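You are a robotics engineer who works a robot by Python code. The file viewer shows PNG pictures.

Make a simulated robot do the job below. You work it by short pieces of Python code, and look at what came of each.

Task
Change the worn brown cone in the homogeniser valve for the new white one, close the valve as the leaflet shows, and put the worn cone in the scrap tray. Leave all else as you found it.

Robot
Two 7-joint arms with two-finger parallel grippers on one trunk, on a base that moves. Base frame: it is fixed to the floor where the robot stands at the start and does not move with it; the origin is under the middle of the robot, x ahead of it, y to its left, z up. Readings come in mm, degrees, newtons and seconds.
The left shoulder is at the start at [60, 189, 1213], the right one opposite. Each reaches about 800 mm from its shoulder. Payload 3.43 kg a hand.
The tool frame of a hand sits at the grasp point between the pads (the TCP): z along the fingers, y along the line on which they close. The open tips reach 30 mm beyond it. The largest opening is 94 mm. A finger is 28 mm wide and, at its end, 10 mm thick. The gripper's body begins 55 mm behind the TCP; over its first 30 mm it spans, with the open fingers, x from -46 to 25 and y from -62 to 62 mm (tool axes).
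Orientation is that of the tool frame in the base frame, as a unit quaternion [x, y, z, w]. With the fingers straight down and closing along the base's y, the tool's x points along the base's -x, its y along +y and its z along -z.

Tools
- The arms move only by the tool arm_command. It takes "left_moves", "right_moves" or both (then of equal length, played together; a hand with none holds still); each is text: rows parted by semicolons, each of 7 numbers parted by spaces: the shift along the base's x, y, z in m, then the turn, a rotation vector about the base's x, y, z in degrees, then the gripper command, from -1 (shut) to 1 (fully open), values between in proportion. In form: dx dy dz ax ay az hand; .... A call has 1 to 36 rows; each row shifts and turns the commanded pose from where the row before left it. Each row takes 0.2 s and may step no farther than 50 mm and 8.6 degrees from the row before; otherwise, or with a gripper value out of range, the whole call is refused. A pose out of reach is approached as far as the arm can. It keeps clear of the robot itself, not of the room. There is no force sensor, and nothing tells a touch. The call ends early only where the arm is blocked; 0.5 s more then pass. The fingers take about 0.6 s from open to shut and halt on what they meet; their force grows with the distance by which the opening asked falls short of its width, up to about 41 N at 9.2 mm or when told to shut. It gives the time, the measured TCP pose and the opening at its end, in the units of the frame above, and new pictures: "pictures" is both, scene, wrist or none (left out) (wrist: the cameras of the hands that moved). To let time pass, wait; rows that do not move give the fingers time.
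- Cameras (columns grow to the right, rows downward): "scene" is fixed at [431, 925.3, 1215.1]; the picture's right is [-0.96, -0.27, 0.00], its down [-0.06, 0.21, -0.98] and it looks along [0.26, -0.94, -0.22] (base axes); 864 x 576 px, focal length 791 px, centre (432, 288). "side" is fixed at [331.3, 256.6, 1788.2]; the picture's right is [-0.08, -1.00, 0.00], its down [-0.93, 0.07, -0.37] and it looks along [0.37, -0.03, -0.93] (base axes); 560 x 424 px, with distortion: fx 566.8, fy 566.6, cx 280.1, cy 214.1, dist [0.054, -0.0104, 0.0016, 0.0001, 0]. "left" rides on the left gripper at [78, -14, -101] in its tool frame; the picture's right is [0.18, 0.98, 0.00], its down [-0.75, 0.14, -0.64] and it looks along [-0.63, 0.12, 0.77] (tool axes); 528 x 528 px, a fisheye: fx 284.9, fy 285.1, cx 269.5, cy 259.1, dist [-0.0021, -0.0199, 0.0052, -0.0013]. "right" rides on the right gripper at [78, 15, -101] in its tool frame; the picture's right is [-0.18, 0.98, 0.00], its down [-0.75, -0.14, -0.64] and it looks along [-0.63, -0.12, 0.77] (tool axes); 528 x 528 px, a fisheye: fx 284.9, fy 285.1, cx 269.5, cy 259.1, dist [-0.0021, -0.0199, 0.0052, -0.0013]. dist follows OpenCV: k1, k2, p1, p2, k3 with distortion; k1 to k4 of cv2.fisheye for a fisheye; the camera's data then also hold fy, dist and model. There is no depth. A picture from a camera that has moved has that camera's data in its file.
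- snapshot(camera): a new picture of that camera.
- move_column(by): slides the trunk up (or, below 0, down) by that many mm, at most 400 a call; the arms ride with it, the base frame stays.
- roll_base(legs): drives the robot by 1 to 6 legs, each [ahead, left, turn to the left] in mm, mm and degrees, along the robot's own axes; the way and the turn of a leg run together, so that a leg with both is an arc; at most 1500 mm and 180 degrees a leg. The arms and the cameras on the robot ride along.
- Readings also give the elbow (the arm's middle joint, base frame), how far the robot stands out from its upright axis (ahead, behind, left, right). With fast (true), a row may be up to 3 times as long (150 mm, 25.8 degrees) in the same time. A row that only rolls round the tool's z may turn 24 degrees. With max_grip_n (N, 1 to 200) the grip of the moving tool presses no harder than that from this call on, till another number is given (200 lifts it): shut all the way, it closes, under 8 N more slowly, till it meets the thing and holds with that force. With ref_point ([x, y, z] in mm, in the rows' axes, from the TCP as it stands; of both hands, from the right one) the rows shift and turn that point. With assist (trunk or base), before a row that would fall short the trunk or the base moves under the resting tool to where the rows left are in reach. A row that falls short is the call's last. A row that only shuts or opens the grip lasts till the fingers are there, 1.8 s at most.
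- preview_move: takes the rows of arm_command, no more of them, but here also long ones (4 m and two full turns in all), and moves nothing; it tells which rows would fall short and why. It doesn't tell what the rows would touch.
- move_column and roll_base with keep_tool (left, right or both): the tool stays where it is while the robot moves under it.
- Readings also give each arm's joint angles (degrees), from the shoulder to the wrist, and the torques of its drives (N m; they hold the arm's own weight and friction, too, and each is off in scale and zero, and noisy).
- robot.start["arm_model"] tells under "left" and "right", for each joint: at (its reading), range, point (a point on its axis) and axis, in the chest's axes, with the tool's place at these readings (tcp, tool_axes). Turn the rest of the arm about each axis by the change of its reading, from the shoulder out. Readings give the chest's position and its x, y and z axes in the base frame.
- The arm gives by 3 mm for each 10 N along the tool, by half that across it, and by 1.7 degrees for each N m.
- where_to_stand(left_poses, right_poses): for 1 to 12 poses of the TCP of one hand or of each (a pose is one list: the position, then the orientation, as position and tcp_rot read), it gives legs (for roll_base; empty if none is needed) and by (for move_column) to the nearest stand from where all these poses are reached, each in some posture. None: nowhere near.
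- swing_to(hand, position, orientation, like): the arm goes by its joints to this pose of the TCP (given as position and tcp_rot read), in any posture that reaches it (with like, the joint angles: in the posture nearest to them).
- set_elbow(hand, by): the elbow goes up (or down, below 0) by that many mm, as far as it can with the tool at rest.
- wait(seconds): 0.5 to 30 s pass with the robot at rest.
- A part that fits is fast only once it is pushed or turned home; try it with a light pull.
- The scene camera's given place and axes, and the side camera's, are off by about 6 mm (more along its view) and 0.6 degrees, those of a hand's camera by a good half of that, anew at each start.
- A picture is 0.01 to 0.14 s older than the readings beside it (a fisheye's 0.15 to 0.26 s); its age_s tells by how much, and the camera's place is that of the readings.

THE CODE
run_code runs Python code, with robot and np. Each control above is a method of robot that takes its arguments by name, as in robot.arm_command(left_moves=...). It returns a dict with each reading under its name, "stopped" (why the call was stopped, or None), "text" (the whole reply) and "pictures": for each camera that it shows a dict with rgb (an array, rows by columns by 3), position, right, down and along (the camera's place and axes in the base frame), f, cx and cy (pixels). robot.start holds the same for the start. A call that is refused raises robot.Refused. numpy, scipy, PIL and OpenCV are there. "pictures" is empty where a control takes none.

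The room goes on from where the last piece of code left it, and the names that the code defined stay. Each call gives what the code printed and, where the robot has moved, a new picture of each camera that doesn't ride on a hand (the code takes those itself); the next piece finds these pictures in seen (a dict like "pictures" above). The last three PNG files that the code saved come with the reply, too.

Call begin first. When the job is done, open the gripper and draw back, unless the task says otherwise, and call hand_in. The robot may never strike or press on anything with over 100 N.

Request:
begin()

```text
The code runs in /workdir/runs/start0.
t: 0.0
left_position: [363.2, 358.2, 1180.4]
left_tcp_rot: [0.0, 1.0, 0.001, -0.001]
left_finger_gap: 93.9
left_joint angles: [29.1, 12.3, 1.2, 111.5, 0.0, 55.0, -29.1]
left_joint torques: [0.08, -6.45, -7.4, -4.98, -0.08, 0.0, 0.04]
left_elbow: [151.1, 237.7, 1513.3]
right_position: [350.3, -1.2, 1112.7]
right_tcp_rot: [0.0, 1.0, 0.0, -0.001]
right_finger_gap: 94.3
right_joint angles: [-32.9, 16.0, 7.4, 115.0, 0.0, 41.6, 32.9]
right_joint torques: [-1.06, -9.44, -7.18, -3.44, -0.09, 0.17, 0.15]
right_elbow: [178.3, -113.1, 1498.3]
trunk travel left (down, up): [-785.0, 205.0]
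robot x, y, heading: [-2.2, 1.7, -0.1]
stands out: [416.0, 230.0, 420.0, 278.0]
chest position: [0.8, 1.3, 1213.1]
chest axes: [[1.0, 0.0, -0.0011], [0.0, 1.0, -0.0009], [0.0011, 0.0009, 1.0]]
at 0 s; pictures: scene, side
```

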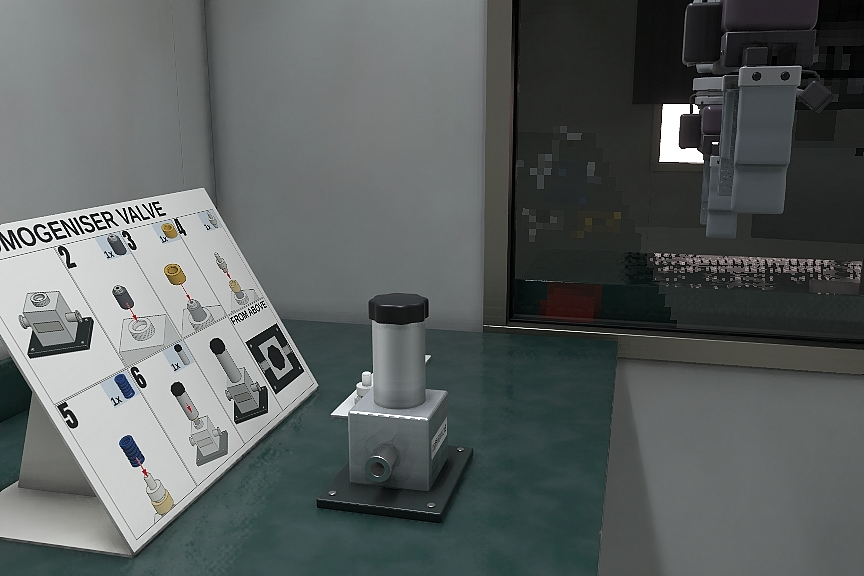

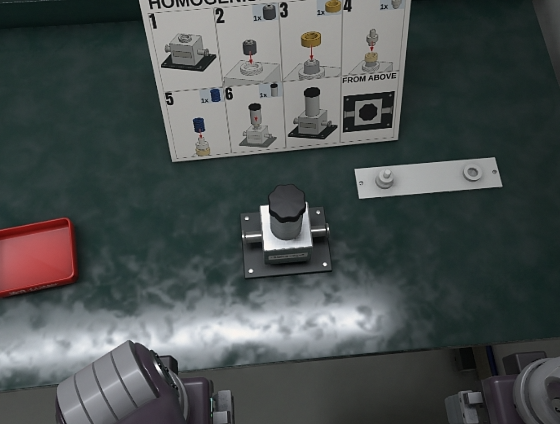

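```python
from PIL import Image
import cv2, json
print(robot.start.keys())
for k,v in robot.start['pictures'].items():
    print(k,{a:b for a,b in v.items() if a!='rgb'})
print(robot.start['arm_model'])
s=robot.start['pictures']
Image.fromarray(s['scene']['rgb'][170:570,0:340]).resize((1020,1200),Image.LANCZOS).save('a.png')
Image.fromarray(s['side']['rgb'][0:300,130:520]).resize((1560,1200),Image.LANCZOS).save('b.png')
l=robot.snapshot(camera='left'); r=robot.snapshot(camera='right')
print(l.keys())
Image.fromarray(np.hstack([l['pictures']['left']['rgb'],r['pictures']['right']['rgb']])).save('c.png')
print({a:b for a,b in l['pictures']['left'].items() if a!='rgb'})
```

```text
dict_keys(['stopped', 'text', 't', 'left_position', 'left_tcp_rot', 'left_finger_gap', 'left_joint angles', 'left_joint torques', 'left_elbow', 'right_position', 'right_tcp_rot', 'right_finger_gap', 'right_joint angles', 'right_joint torques', 'right_elbow', 'trunk travel left (down, up)', 'robot x, y, heading', 'stands out', 'chest position', 'chest axes', 'pictures', 'arm_model'])
scene {'position': array([ 431. ,  925.3, 1215.1]), 'right': array([-0.9641, -0.2657,  0.    ]), 'down': array([-0.0577,  0.2092, -0.9762]), 'along': array([ 0.2594, -0.9411, -0.217 ]), 'f': 791.3, 'cx': 432.0, 'cy': 288.0, 'age_s': 0.102}
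right {'position': array([ 272.5,   14.5, 1214. ]), 'right': array([1.828e-01, 9.831e-01, 2.000e-04]), 'down': array([ 0.7549, -0.1405,  0.6406]), 'along': array([ 0.6298, -0.1169, -0.7679]), 'f': 284.9, 'cx': 269.5, 'cy': 259.1, 'fy': 285.1, 'dist': array([-0.0021, -0.0199,  0.0052, -0.0013]), 'model': 'fisheye', 'age_s': 0.223}
left {'position': array([ 286.7,  343.3, 1282.7]), 'right': array([-1.837e-01,  9.830e-01, -9.000e-04]), 'down': array([0.7542, 0.1415, 0.6412]), 'along': array([ 0.6305,  0.1171, -0.7673]), 'f': 284.9, 'cx': 269.5, 'cy': 259.1, 'fy': 285.1, 'dist': array([-0.0021, -0.0199,  0.0052, -0.0013]), 'model': 'fisheye', 'age_s': 0.157}
side {'position': array([ 331.3,  256.6, 1788.2]), 'right': array([-0.0758, -0.9971,  0.    ]), 'down': array([-0.925 ,  0.0703, -0.3733]), 'along': array([ 0.3722, -0.0283, -0.9277]), 'f': 566.8, 'cx': 280.1, 'cy': 214.1, 'fy': 566.6, 'dist': array([ 0.054 , -0.0104,  0.0016,  0.0001,  0.    ]), 'model': 'radial', 'age_s': 0.086}
{'left': {'at': [29.09, 12.27, 1.23, 111.48, -0.01, 55.01, -29.09], 'range': [[-129.0, 129.0], [-18.0, 155.0], [-26.0, 95.0], [2.0, 147.0], [-164.0, 164.0], [-115.0, 55.0], [-172.0, 172.0]], 'point': [[58.8, 187.8, -99.4], [58.7, 187.7, 0.6], [88.0, 204.0, 155.8], [149.8, 238.2, 302.2], [229.1, 282.4, 281.1], [360.9, 355.8, 175.8], [361.0, 355.8, 105.8]], 'axis': [[-0.0011, -0.0009, 1.0], [-0.4861, 0.8739, 0.0003], [-0.4861, 0.8739, 0.0003], [-0.4861, 0.8739, 0.0003], [-0.7166, -0.3988, 0.5723], [-0.4861, 0.8739, 0.0004], [-0.0011, -0.001, 1.0]], 'slides': [False, False, False, False, False, False, False], 'tcp': [361.1, 356.0, -29.2], 'tool_axes': [[-1.0, 0.0001, -0.0011], [0.0001, 1.0, 0.001], [0.0011, 0.001, -1.0]]}, 'right': {'at': [-32.86, 15.97, 7.41, 114.98, 0.0, 41.64, 32.86], 'range':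 [[-129.0, 129.0], [-18.0, 155.0], [-26.0, 95.0], [2.0, 147.0], [-164.0, 164.0], [-115.0, 55.0], [-172.0, 172.0]], 'point': [[58.8, -189.9, -99.7], [58.7, -190.0, 0.3], [95.3, -166.4, 153.0], [174.8, -115.1, 285.1], [244.9, -69.8, 243.5], [347.7, -3.3, 106.3], [347.8, -3.3, 36.3]], 'axis': [[0.0011, 0.0009, -1.0], [-0.5426, 0.84, 0.0002], [-0.5426, 0.84, 0.0002], [-0.5426, 0.84, 0.0002], [0.5589, 0.3612, -0.7464], [-0.5426, 0.84, 0.0002], [0.001, 0.0009, -1.0]], 'slides': [False, False, False, False, False, False, False], 'tcp': [347.9, -3.1, -98.7], 'tool_axes': [[-1.0, 0.0, -0.001], [0.0, 1.0, 0.0009], [0.001, 0.0009, -1.0]]}}
dict_keys(['stopped', 'text', 'taken', 'pictures'])
{'position': array([ 286.7,  343.3, 1282.7]), 'right': array([-1.837e-01,  9.830e-01, -9.000e-04]), 'down': array([0.7542, 0.1415, 0.6412]), 'along': array([ 0.6305,  0.1171, -0.7673]), 'f': 284.9, 'cx': 269.5, 'cy': 259.1, 'fy': 285.1, 'dist': array([-0.0021, -0.0199,  0.0052, -0.0013]), 'model': 'fisheye', 'age_s': 0.157}
at 0 s; pictures: a.png, b.png, c.png
```

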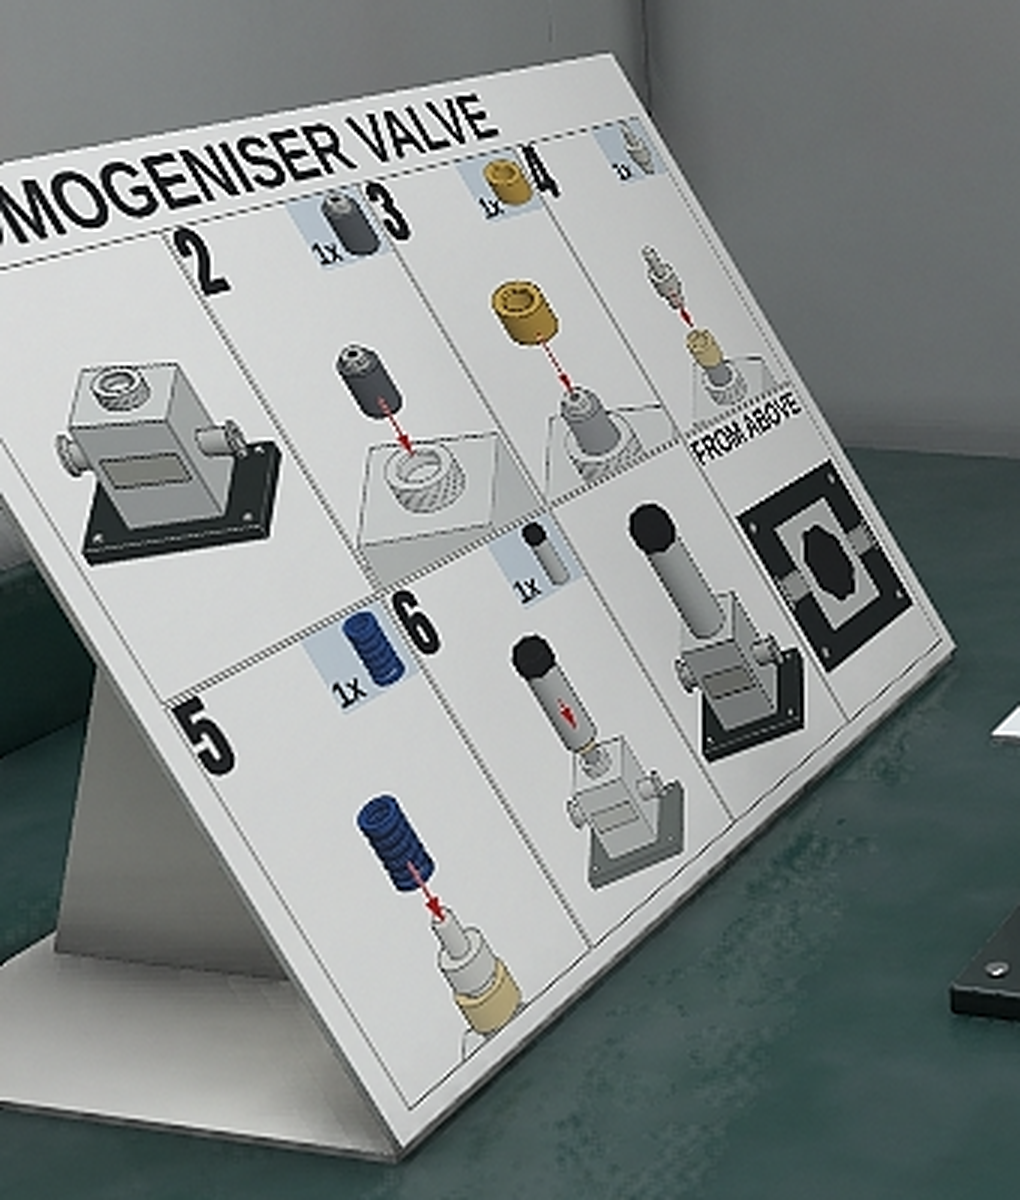

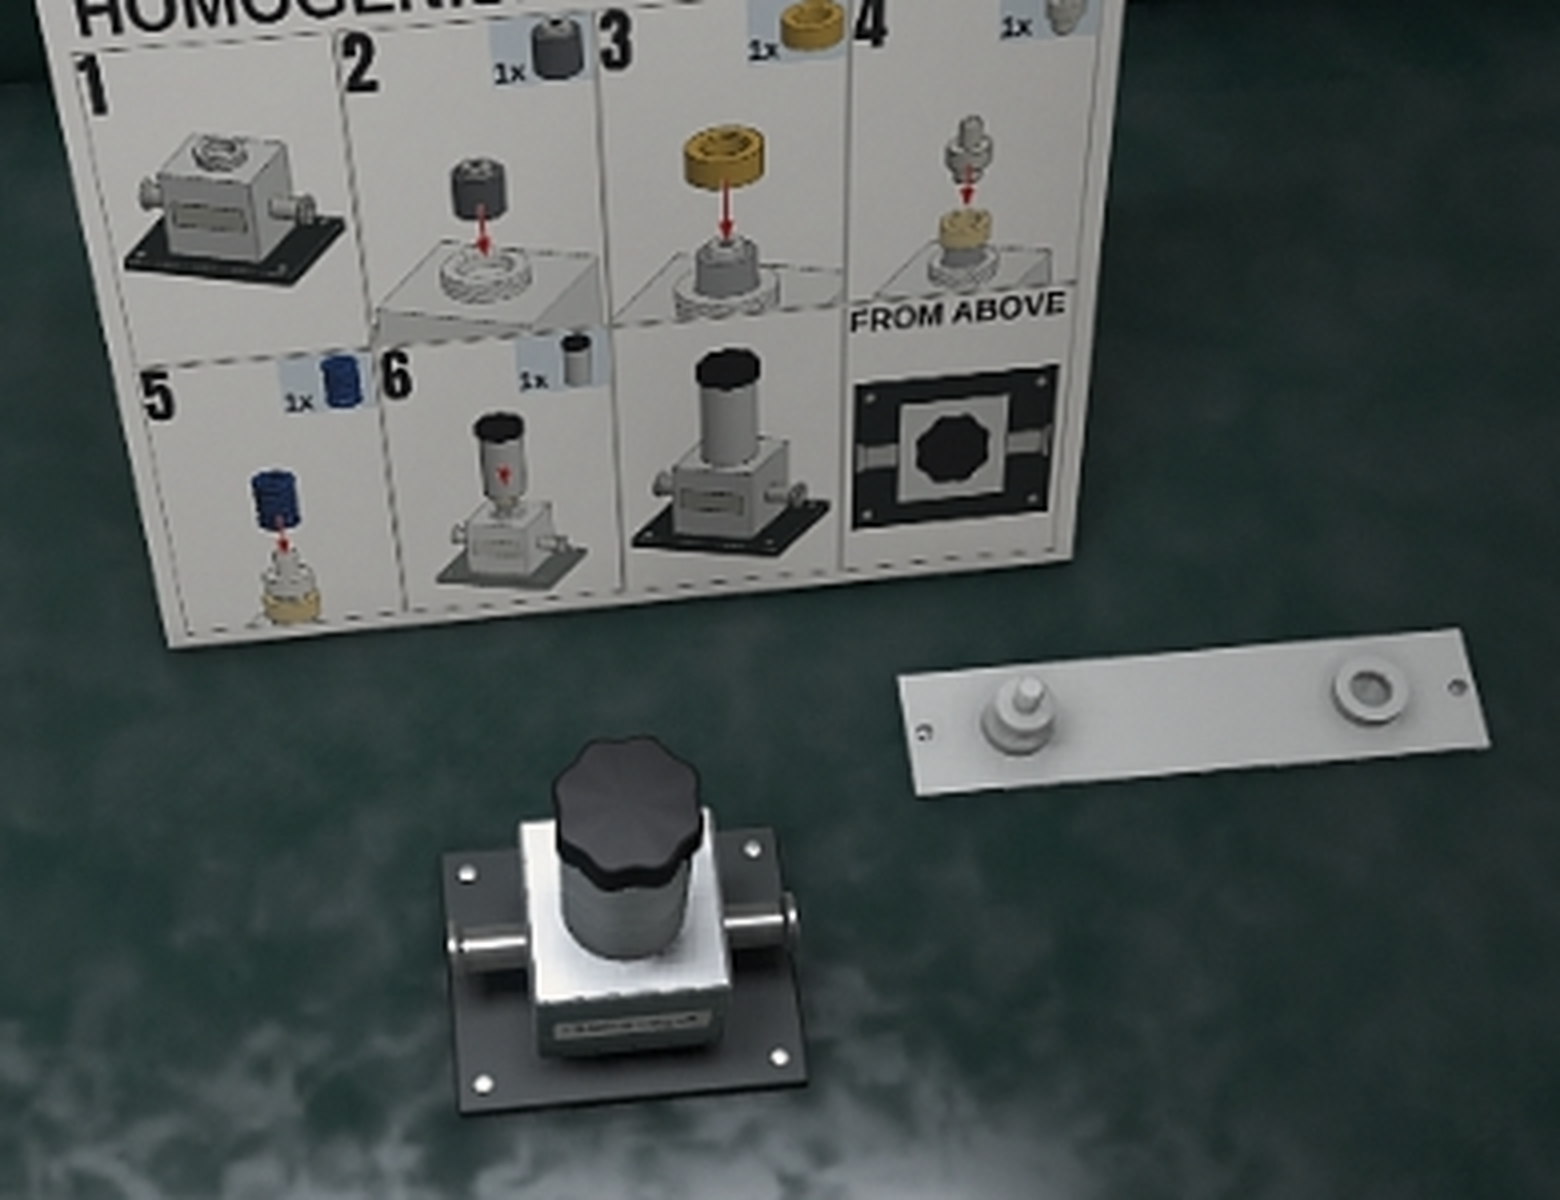

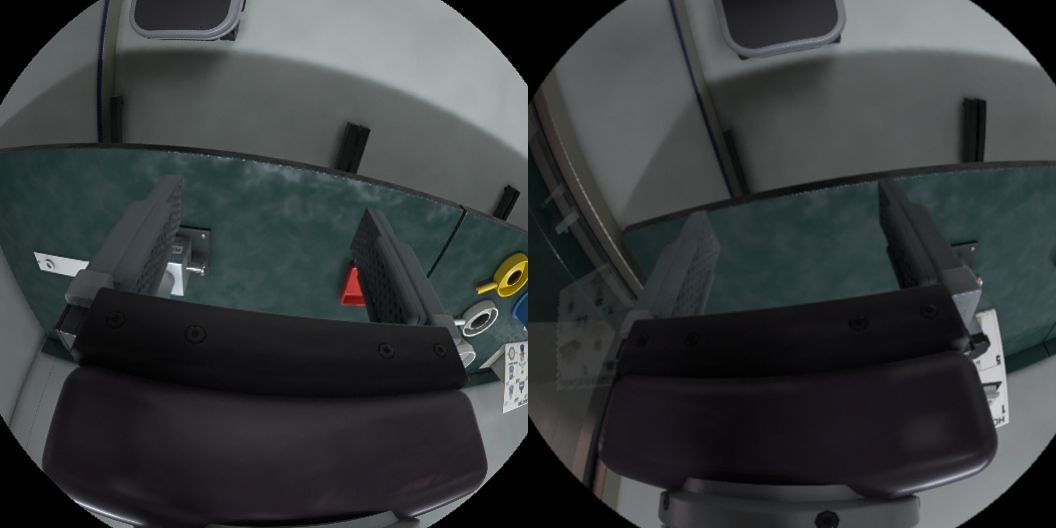

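```python
from scipy.spatial.transform import Rotation as Rot
from scipy.optimize import least_squares
def camR(c):
    R=np.array([c['right'],c['down'],c['along']],float)
    u,_,vt=np.linalg.svd(R); return u@vt
def ray(c,u,v):
    fy=c.get('fy',c['f']); K=np.array([[c['f'],0,c['cx']],[0,fy,c['cy']],[0,0,1.]])
    m=c.get('model')
    if m=='fisheye':
        x=(u-c['cx'])/c['f']; y=(v-c['cy'])/fy; td=np.hypot(x,y); k=c['dist']; th=td
        for i in range(30):
            th=td/(1+k[0]*th**2+k[1]*th**4+k[2]*th**6+k[3]*th**8)
        d=np.array([np.sin(th)*x/max(td,1e-9),np.sin(th)*y/max(td,1e-9),np.cos(th)])
    elif m=='radial':
        p=cv2.undistortPoints(np.array([[[u,v]]],float),K,np.array(c['dist'],float))[0,0]; d=np.array([p[0],p[1],1])
    else: d=np.array([(u-c['cx'])/c['f'],(v-c['cy'])/fy,1])
    d=camR(c).T@d
    return np.array(c['position'],float),d/np.linalg.norm(d)
def proj(c,P):
    P=np.atleast_2d(np.array(P,float)); q=(P-c['position'])@camR(c).T
    fy=c.get('fy',c['f']); m=c.get('model')
    if m=='fisheye':
        r=np.hypot(q[:,0],q[:,1]); th=np.arctan2(r,q[:,2]); k=c['dist']
        td=th*(1+k[0]*th**2+k[1]*th**4+k[2]*th**6+k[3]*th**8)
        x=td*q[:,0]/np.maximum(r,1e-9); y=td*q[:,1]/np.maximum(r,1e-9)
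    else:
        x=q[:,0]/q[:,2]; y=q[:,1]/q[:,2]
        if m=='radial':
            k1,k2,p1,p2,k3=c['dist']; r2=x*x+y*y; f=1+k1*r2+k2*r2**2+k3*r2**3
            x,y=x*f+2*p1*x*y+p2*(r2+2*x*x), y*f+p1*(r2+2*y*y)+2*p2*x*y
    return np.stack([c['cx']+c['f']*x,c['cy']+fy*y],1)
def tri(*obs):
    A=np.zeros((3,3)); b=np.zeros(3); rs=[ray(*o) for o in obs]
    for o,d in rs:
        M=np.eye(3)-np.outer(d,d); A+=M; b+=M@o
    p=np.linalg.solve(A,b)
    return p.round(1),[round(float(np.linalg.norm(np.cross(p-o,d))),1) for o,d in rs]
def onz(c,u,v,z):
    o,d=ray(c,u,v); return (o+d*(z-o[2])/d[2]).round(1)
def crop(c,x0,y0,x1,y1,k,name=None,grid=0,gamma=1):
    a=c['rgb'] if isinstance(c,dict) else c
    if gamma!=1: a=(255*(a/255.)**gamma).astype(np.uint8)
    im=Image.fromarray(a).crop((x0,y0,x1,y1)).resize((int((x1-x0)*k),int((y1-y0)*k)),Image.BICUBIC)
    if grid:
        from PIL import ImageDraw
        d=ImageDraw.Draw(im)
        for x in range((x0//grid+1)*grid,x1,grid):
            X=(x-x0+.5)*k; d.line([X,0,X,8],fill=(255,255,0)); d.text((X+2,8),str(x),fill=(255,255,0))
        for y in range((y0//grid+1)*grid,y1,grid):
            Y=(y-y0+.5)*k; d.line([0,Y,8,Y],fill=(255,255,0)); d.text((10,Y-5),str(y),fill=(255,255,0))
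    if name: im.save(name)
    return im
S0=s['scene']; D0=s['side']
print('knob top',tri((S0,398.5,301),(D0,286.5,201.5)))
print('screw fl',tri((S0,431,505),(D0,250.5,270.5)))
print('screw bl',tri((S0,332,492),(D0,246.5,218)))
print('screw fr',tri((S0,461,450),(D0,324.5,264)))
print('cone top',tri((S0,366.5,374),(D0,387,172)))
crop(S0,300,280,500,540,5,'a.png',20)
crop(D0,230,140,510,290,5,'b.png',20)
```

```text
knob top (array([ 654.6,  223.6, 1037.6]), [3.1, 3.1])
screw fl (array([605.9, 286.3, 864. ]), [2.2, 2.2])
screw bl (array([701.8, 288.2, 864.6]), [2.7, 2.7])
screw fr (array([607.8, 160.3, 863.4]), [2.1, 2.1])
cone top (array([758.1,  37.1, 894.1]), [2.8, 2.8])
at 0 s; pictures: a.png, b.png
```

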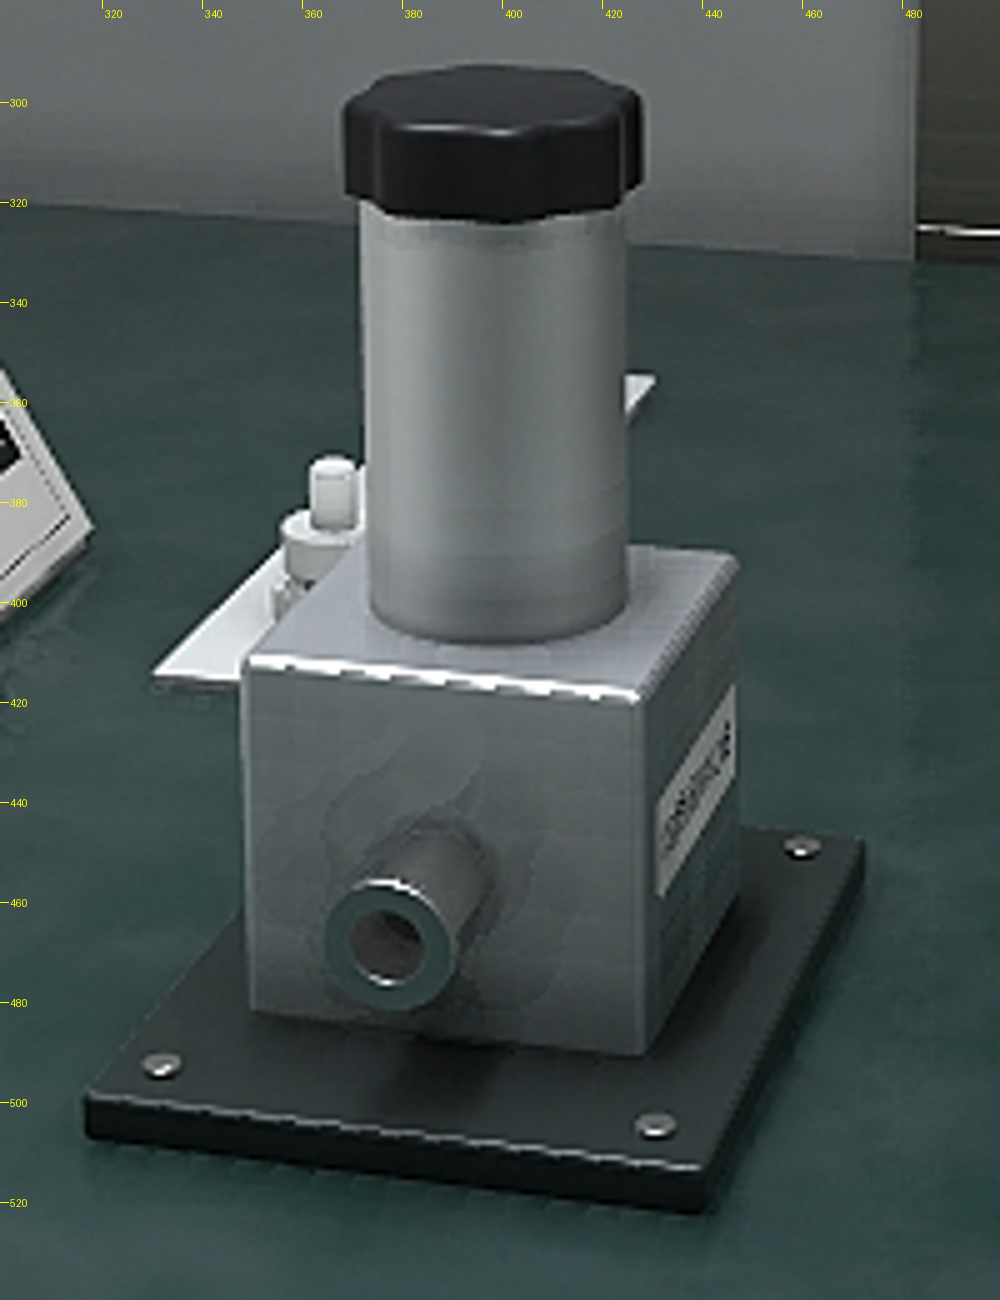

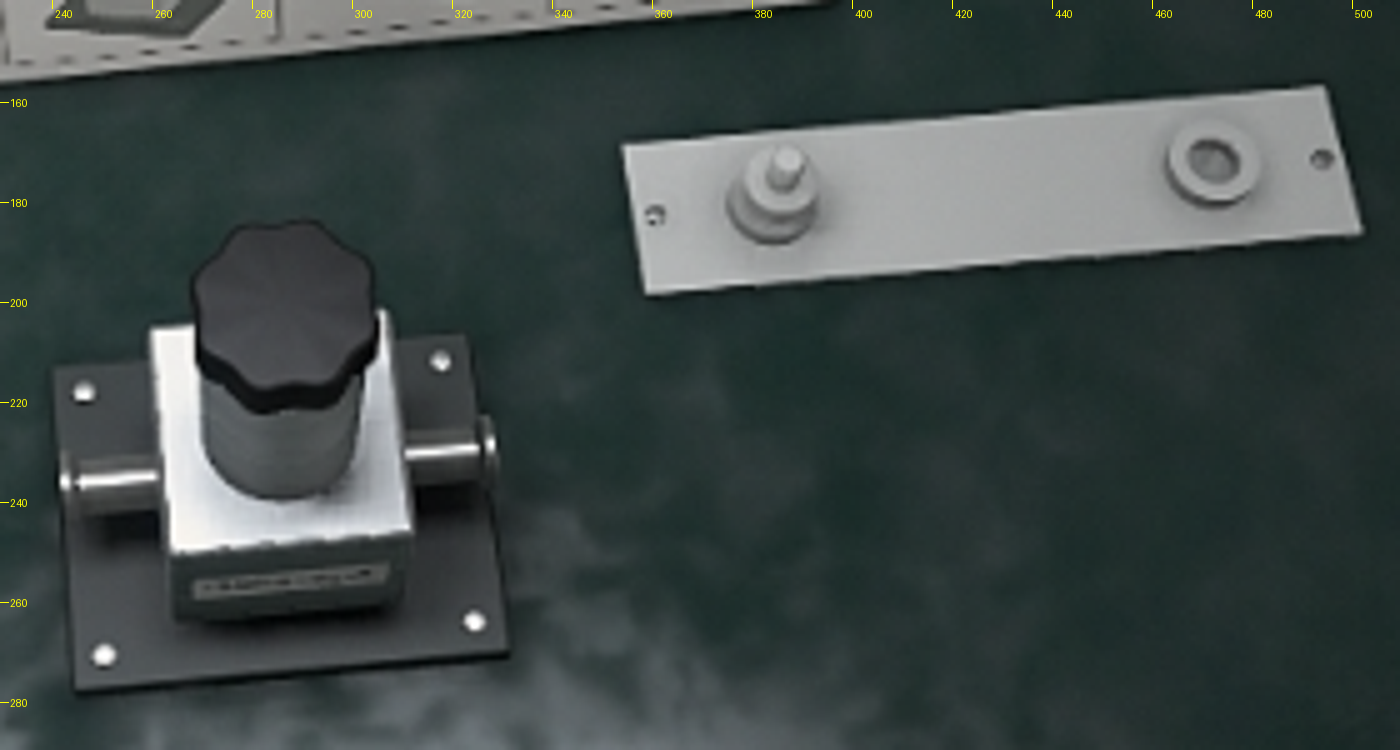

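```python
zt=853
for n,(u,v) in dict(edgeL=(0,391),edgeR=(555,340),tray1=(73,218),tray2=(77,280),tray3=(0,298),leafL=(172,162),leafR=(398,140),ring=(472.5,172),strip1=(354,168.5),strip2=(501.5,186)).items():
    print(n,onz(D0,u,v,zt))
for n,(u,v) in dict(edge1=(600,575),edge2=(618,335),leafL=(134,556),leafR=(319,387),wall=(484,331),wall2=(290,319)).items():
    print(n,onz(S0,u,v,zt))
L0=s['left'];R0=s['right']
for n,(u,v) in dict(foot1=(355,123),foot0=(117,96),foot2=(513,187),base1=(135,35),base2=(235,33)).items():
    print(n,onz(L0,u,v,20))
for n,(u,v) in dict(tray1=(352,263),tray2=(342,305),edge=(280,160)).items():
    print(n,onz(L0,u,v,zt))
q=[0,1,0,0]
print(robot.where_to_stand(left_poses=[[655,224,1020]+q,[655,224,1160]+q,[655,224,950]+q,[758,37,890]+q,[650,620,900]+q,[758,-120,890]+q]))
print(robot.where_to_stand(left_poses=[[655,224,1020]+q,[655,224,1160]+q,[655,224,950]+q,[650,620,900]+q],right_poses=[[758,37,890]+q,[758,-120,890]+q,[655,224,950]+q]))
crop(L0,0,0,528,528,2,'a.png',50,0.7)
crop(R0,0,0,528,528,2,'b.png',50,0.7)
```

```text
edgeL [444.1 685.2 853. ]
edgeR [ 455.4 -196.9  853. ]
tray1 [727.  592.4 853. ]
tray2 [613.2 578.8 853. ]
tray3 [592.6 702.3 853. ]
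leafL [824.9 418.9 853. ]
leafR [839.   -3.3 853. ]
ring [ 762.6 -127.7  853. ]
strip1 [786.3  85.9 853. ]
strip2 [ 731.  -173.5  853. ]
edge1 [452.4 340.9 853. ]
edge2 [ 469.6 -379.8  853. ]
leafL [829.7 416.  853. ]
leafR [847.2 -11.1 853. ]
wall [ 689.6 -344.8  853. ]
wall2 [1041.2 -330.5  853. ]
foot1 [472.2 766.8  20. ]
foot0 [ 492.1 -334.    20. ]
foot2 [ 458.7 1936.9   20. ]
base1 [ 194.6 -264.8   20. ]
base2 [178.7 179.9  20. ]
tray1 [618.8 576.7 853. ]
tray2 [746.6 602.5 853. ]
edge [437.  387.8 853. ]
{'stopped': None, 'text': 'legs: [[300.0, 75.0, 0.0], [0.0, 0.0, -30.0]]\nby: 0.0', 'legs': [[300.0, 75.0, 0.0], [0.0, 0.0, -30.0]], 'by': 0.0, 'pictures': {}}
{'stopped': None, 'text': 'legs: [[300.0, 75.0, 0.0]]\nby: 0.0', 'legs': [[300.0, 75.0, 0.0]], 'by': 0.0, 'pictures': {}}
at 0 s; pictures: scene, side, a.png, b.png
```

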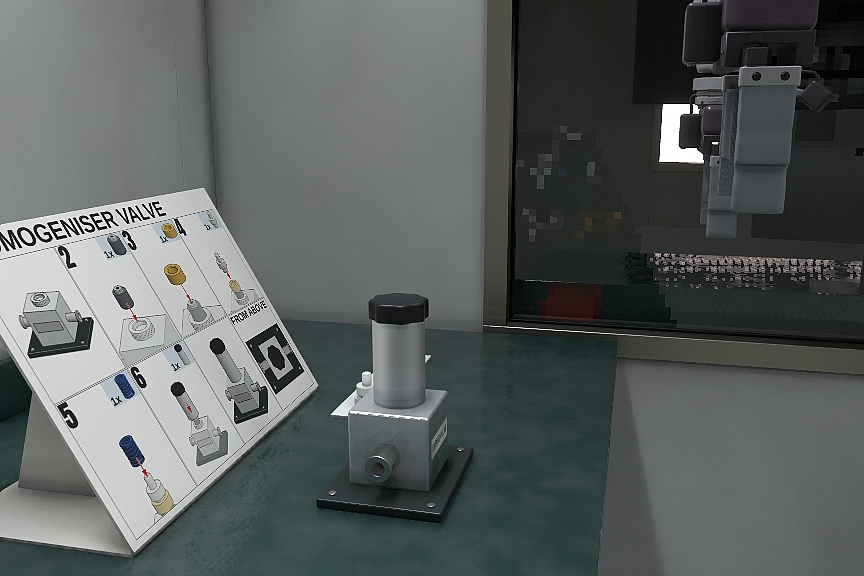

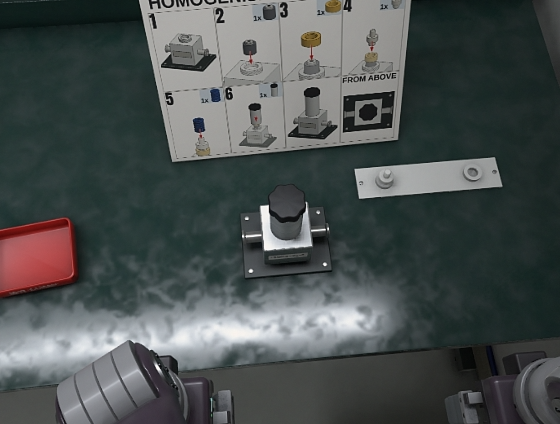

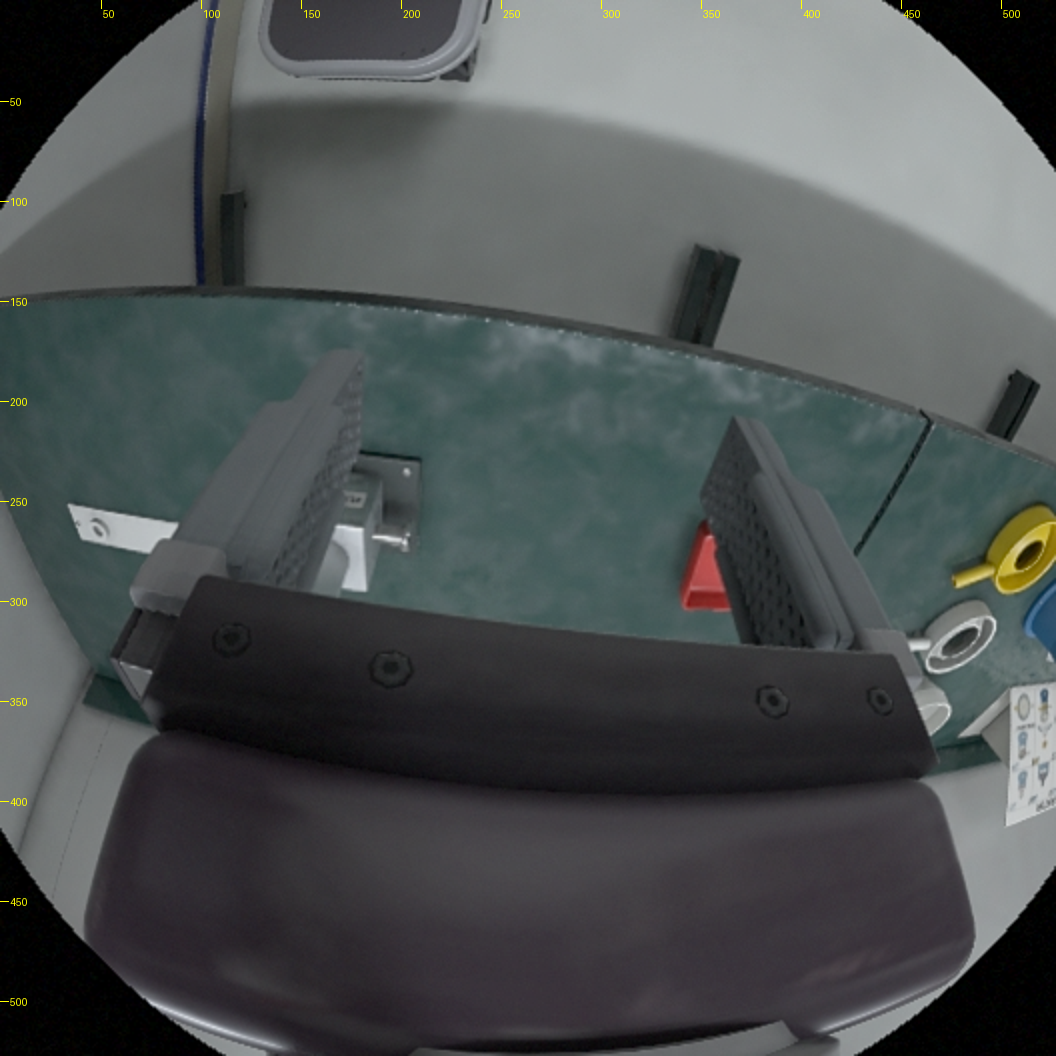

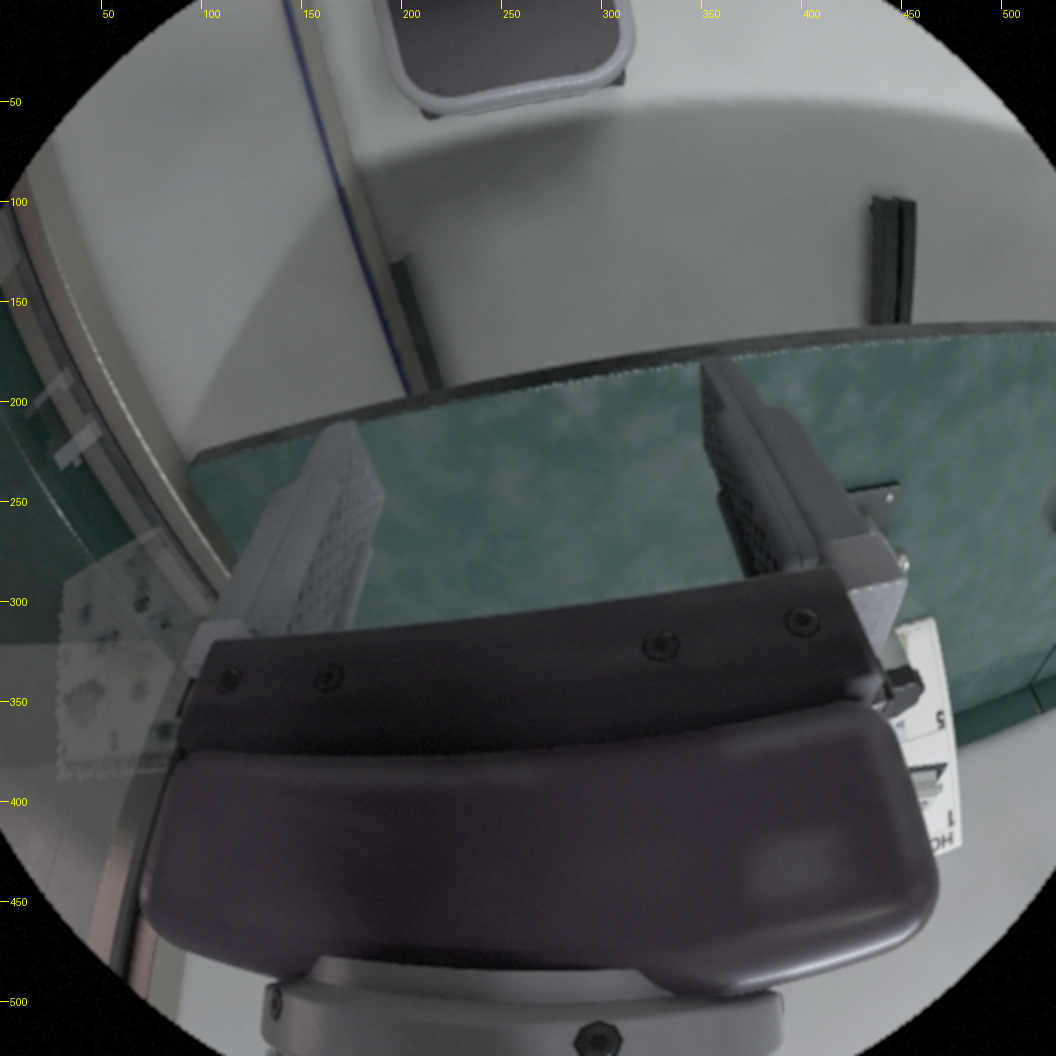

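```python
ST={}
def upd(r):
    for k,v in r.items():
        if k not in('pictures','text'): ST[k]=v
    return r
def show(r=None):
    if r is not None and r.get('stopped'): print('STOPPED',r['stopped'])
    for h in('left','right'):
        print(h,ST[h+'_position'],ST[h+'_tcp_rot'],'gap',ST[h+'_finger_gap'],'j',ST[h+'_joint angles'],'tq',ST[h+'_joint torques'])
upd(robot.start)
r=upd(robot.move_column(by=80)); 
r=upd(robot.roll_base(legs=[[220,130,0]])); print(r['text'])
```

```text
t: 4.0
left_position: [579.4, 488.7, 1261.0]
left_tcp_rot: [-0.001, 1.0, 0.0, -0.001]
left_finger_gap: 93.9
left_joint angles: [29.1, 12.4, 0.7, 111.8, 0.0, 55.1, -29.1]
left_joint torques: [0.36, -6.72, -7.44, -4.77, -0.09, -0.05, 0.03]
left_elbow: [366.6, 364.1, 1594.4]
right_position: [566.2, 129.8, 1193.5]
right_tcp_rot: [-0.001, 1.0, 0.0, -0.001]
right_finger_gap: 94.3
right_joint angles: [-32.9, 15.8, 7.6, 114.9, 0.0, 41.8, 33.0]
right_joint torques: [-1.15, -9.89, -6.86, -3.27, -0.09, 0.11, 0.16]
right_elbow: [392.4, 17.3, 1577.4]
trunk travel left (down, up): [-865.0, 125.0]
robot x, y, heading: [213.3, 130.6, -0.1]
stands out: [416.0, 255.0, 420.0, 278.0]
chest position: [216.6, 130.9, 1292.2]
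chest axes: [[1.0, 0.0015, -0.0015], [-0.0015, 1.0, -0.0013], [0.0015, 0.0013, 1.0]]
at 4 s; pictures: scene, side
```

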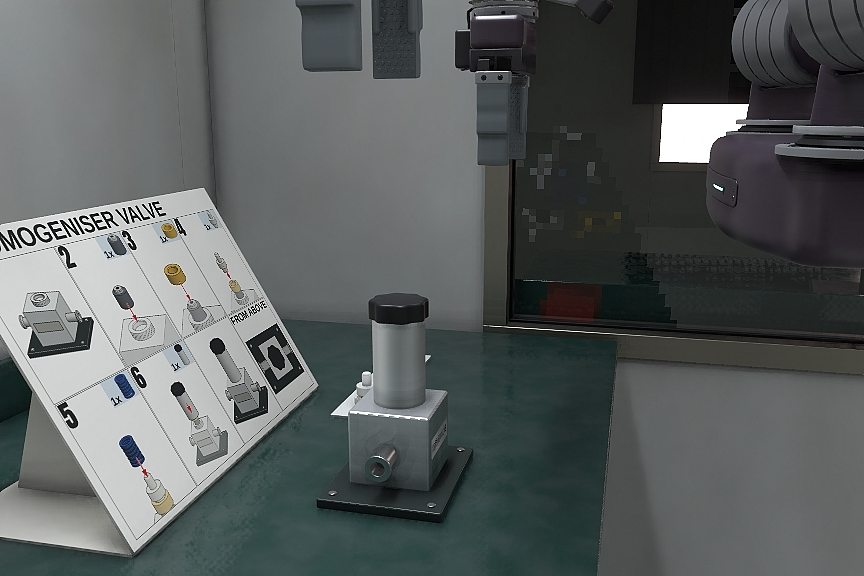

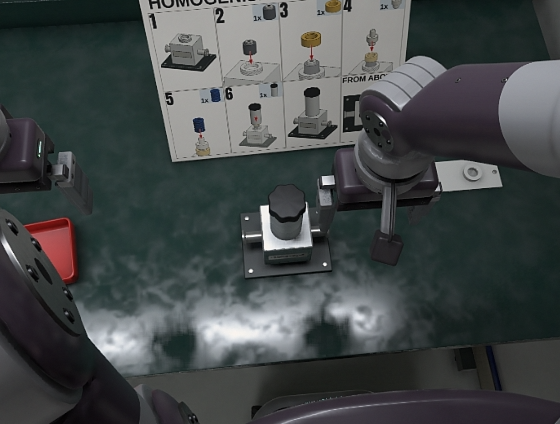

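```python
AM=robot.start['arm_model']
def chest():
    return np.array(ST['chest position'],float), np.array(ST['chest axes'],float).T
def fk(h,q,pts=False):
    m=AM[h]; R=np.eye(3); t=np.zeros(3); P=[]
    for i in range(7):
        a=np.array(m['axis'][i]); a=a/np.linalg.norm(a); p=np.array(m['point'][i])
        P.append(R@p+t)
        Ri=Rot.from_rotvec(a*np.radians(q[i]-m['at'][i])).as_matrix()
        t=t+R@(p-Ri@p); R=R@Ri
    c,C=chest()
    pos=C@(R@np.array(m['tcp'])+t)+c; Rt=C@R@np.array(m['tool_axes']).T
    if pts: return pos,Rt,[C@p+c for p in P]
    return pos,Rt
def ik(h,pos,R,q0=None):
    m=AM[h]; lo,hi=np.array(m['range']).T
    q0=np.clip(np.array(q0 if q0 is not None else ST[h+'_joint angles'],float),lo+.5,hi-.5)
    def f(q):
        p,Rt=fk(h,q); return np.r_[p-pos,Rot.from_matrix(Rt@R.T).as_rotvec()*300,0.01*(q-q0)]
    r=least_squares(f,q0,bounds=(lo,hi)); return r.x.round(0),round(float(np.linalg.norm(r.fun[:6])),1)
def pose(h): return np.array(ST[h+'_position'],float),Rot.from_quat(ST[h+'_tcp_rot']).as_matrix()
RD=np.array([[-1,0,0],[0,1,0],[0,0,-1.]])
def Rz(a): return Rot.from_euler('z',a,degrees=True).as_matrix()
def Ry(a): return Rot.from_euler('y',a,degrees=True).as_matrix()
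def Rx(a): return Rot.from_euler('x',a,degrees=True).as_matrix()
def ori(yaw=0,pitch=0,roll=0):
    # pitch>0: fingers lean ahead (along yaw heading); roll: about tool z
    return Rz(yaw)@Ry(-pitch)@RD@Rz(roll)
G={'left':1.0,'right':1.0}
def rows(p0,R0,p1,R1,g,step,astep):
    dp=np.array(p1,float)-p0; rv=Rot.from_matrix(R1@R0.T).as_rotvec(degrees=True)
    n=max(1,int(np.ceil(np.linalg.norm(dp)/step)),int(np.ceil(np.linalg.norm(rv)/astep)))
    return [list(dp/n/1000)+list(rv/n)+[g]]*n
def txt(rs): return '; '.join(' '.join('%.6f'%x for x in r) for r in rs)
def send(h,rs,**kw):
    for i in range(0,len(rs),36):
        r=upd(robot.arm_command(**{h+'_moves':txt(rs[i:i+36])},**kw))
        if r['stopped']: print('STOPPED',r['stopped']); print(r['text']); break
    return r
def goto(h,p=None,R=None,g=None,step=25,astep=6,quiet=False,**kw):
    p0,R0=pose(h)
    if p is None: p=p0
    if R is None: R=R0
    if g is not None: G[h]=g
    r=send(h,rows(p0,R0,p,R,G[h],step,astep),**kw)
    p1,R1=pose(h)
    if not quiet: print(h,'at',p1,'err',(p1-p).round(1),'rot err',Rot.from_matrix(R1@R.T).as_rotvec(degrees=True).round(2),'gap',ST[h+'_finger_gap'],'j',ST[h+'_joint angles'])
    return r
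def rel(h,d=(0,0,0),rv=(0,0,0),g=None,step=25,astep=6,quiet=False,**kw):
    if g is not None: G[h]=g
    r=send(h,rows(np.zeros(3),np.eye(3),d,Rot.from_rotvec(rv,degrees=True).as_matrix(),G[h],step,astep),**kw)
    if not quiet: print(h,'at',ST[h+'_position'],'gap',ST[h+'_finger_gap'],'j',ST[h+'_joint angles'],'tq',ST[h+'_joint torques'])
    return r
def snap(c): return robot.snapshot(camera=c)['pictures'][c]
for h in('left','right'): print(fk(h,ST[h+'_joint angles'])[0],ST[h+'_position'])
o,d=ray(S0,204,188); print('leaf top right',o+d*(-5-o[1])/d[1])
for h,p,R in [('left',[655,224,1020],ori()),('left',[655,224,1140],ori()),('left',[655,224,950],ori()),('left',[758,37,880],ori()),('right',[758,37,880],ori()),('right',[655,224,950],ori()),('right',[655,224,1140],ori()),('left',[660,660,900],ori()),('left',[760,330,1080],ori(0,40)),('right',[760,90,1080],ori(0,40)),('right',[762,-128,890],ori())]:
    print(h,p,ik(h,np.array(p),R))
```

```text
[ 576.64446964  487.17255824 1262.74710777] [579.4, 488.7, 1261.0]
[ 563.74183034  128.08097698 1193.29433476] [566.2, 129.8, 1193.5]
leaf top right [ 999.48069443   -5.         1117.3232405 ]
left [655, 224, 1020] (array([-14.,  43.,  14., 101.,  -0.,  21.,  14.]), 0.0)
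left [655, 224, 1140] (array([-14.,  29.,   8., 106.,  -0.,  38.,  14.]), 0.0)
left [655, 224, 950] (array([-14.,  54.,  17.,  95.,  -0.,  15.,  14.]), 0.0)
left [758, 37, 880] (array([-30., 105., -12.,  32.,  -0.,  55.,  30.]), 4.9)
right [758, 37, 880] (array([-11.,  81.,   4.,  63.,   0.,  32.,  11.]), 0.0)
right [655, 224, 950] (array([-37.,  66.,   8.,  76.,   0.,  30.,  37.]), 0.0)
right [655, 224, 1140] (array([-37.,  43.,   3.,  85.,   0.,  49.,  37.]), 0.0)
left [660, 660, 900] (array([ 41.,  83.,   0.,  58.,  -0.,  38., -42.]), 0.0)
left [760, 330, 1080] (array([  2.,  34.,  22., 107.,  -3., -23.,   1.]), 0.0)
right [760, 90, 1080] (array([-23.,   4.,  91.,  40., -64.,  16.,  81.]), 0.0)
right [762, -128, 890] (array([ 8., 79.,  4., 64.,  0., 32., -8.]), 0.0)
at 4 s; pictures: none, as the robot has not moved
```

```python
goto('right',[700,-20,1100],ori(),step=35)
goto('right',[745,0,1000],ori(),step=30)
goto('left',[720,330,1160],ori(0,35),step=30)
goto('left',[790,300,1090],ori(0,40),step=25)
L1=snap('left');R1=snap('right')
Image.fromarray(L1['rgb'][::-1,::-1][200:528]).resize((1584,984),Image.BICUBIC).save('a.png')
crop(R1,0,0,528,330,3,'b.png',50)
```

```text
right at [ 698.9  -19.7 1098.2] err [-1.1  0.3 -1.8] rot err [0.   0.11 0.11] gap 94.3 j [-5.1, 36.9, 10.1, 96.9, -0.1, 36.1, 5.2]
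right at [ 745.1   -1.1 1001.5] err [ 0.1 -1.1  1.5] rot err [0.   0.11 0.11] gap 94.3 j [-6.9, 56.4, 10.0, 79.7, -0.1, 33.9, 7.0]
left at [ 718.7  327.3 1161.7] err [-1.3 -2.7  1.7] rot err [ 0.04 -0.06  0.25] gap 93.9 j [1.5, -2.3, 51.5, 94.9, 49.6, 1.1, -50.9]
left at [ 788.8  301.  1089.1] err [-1.2  1.  -0.9] rot err [-0.07  0.38 -0.15] gap 93.9 j [-2.6, 7.7, 74.1, 59.6, 50.5, -1.9, -48.7]
at 12 s; pictures: scene, side, a.png, b.png
```

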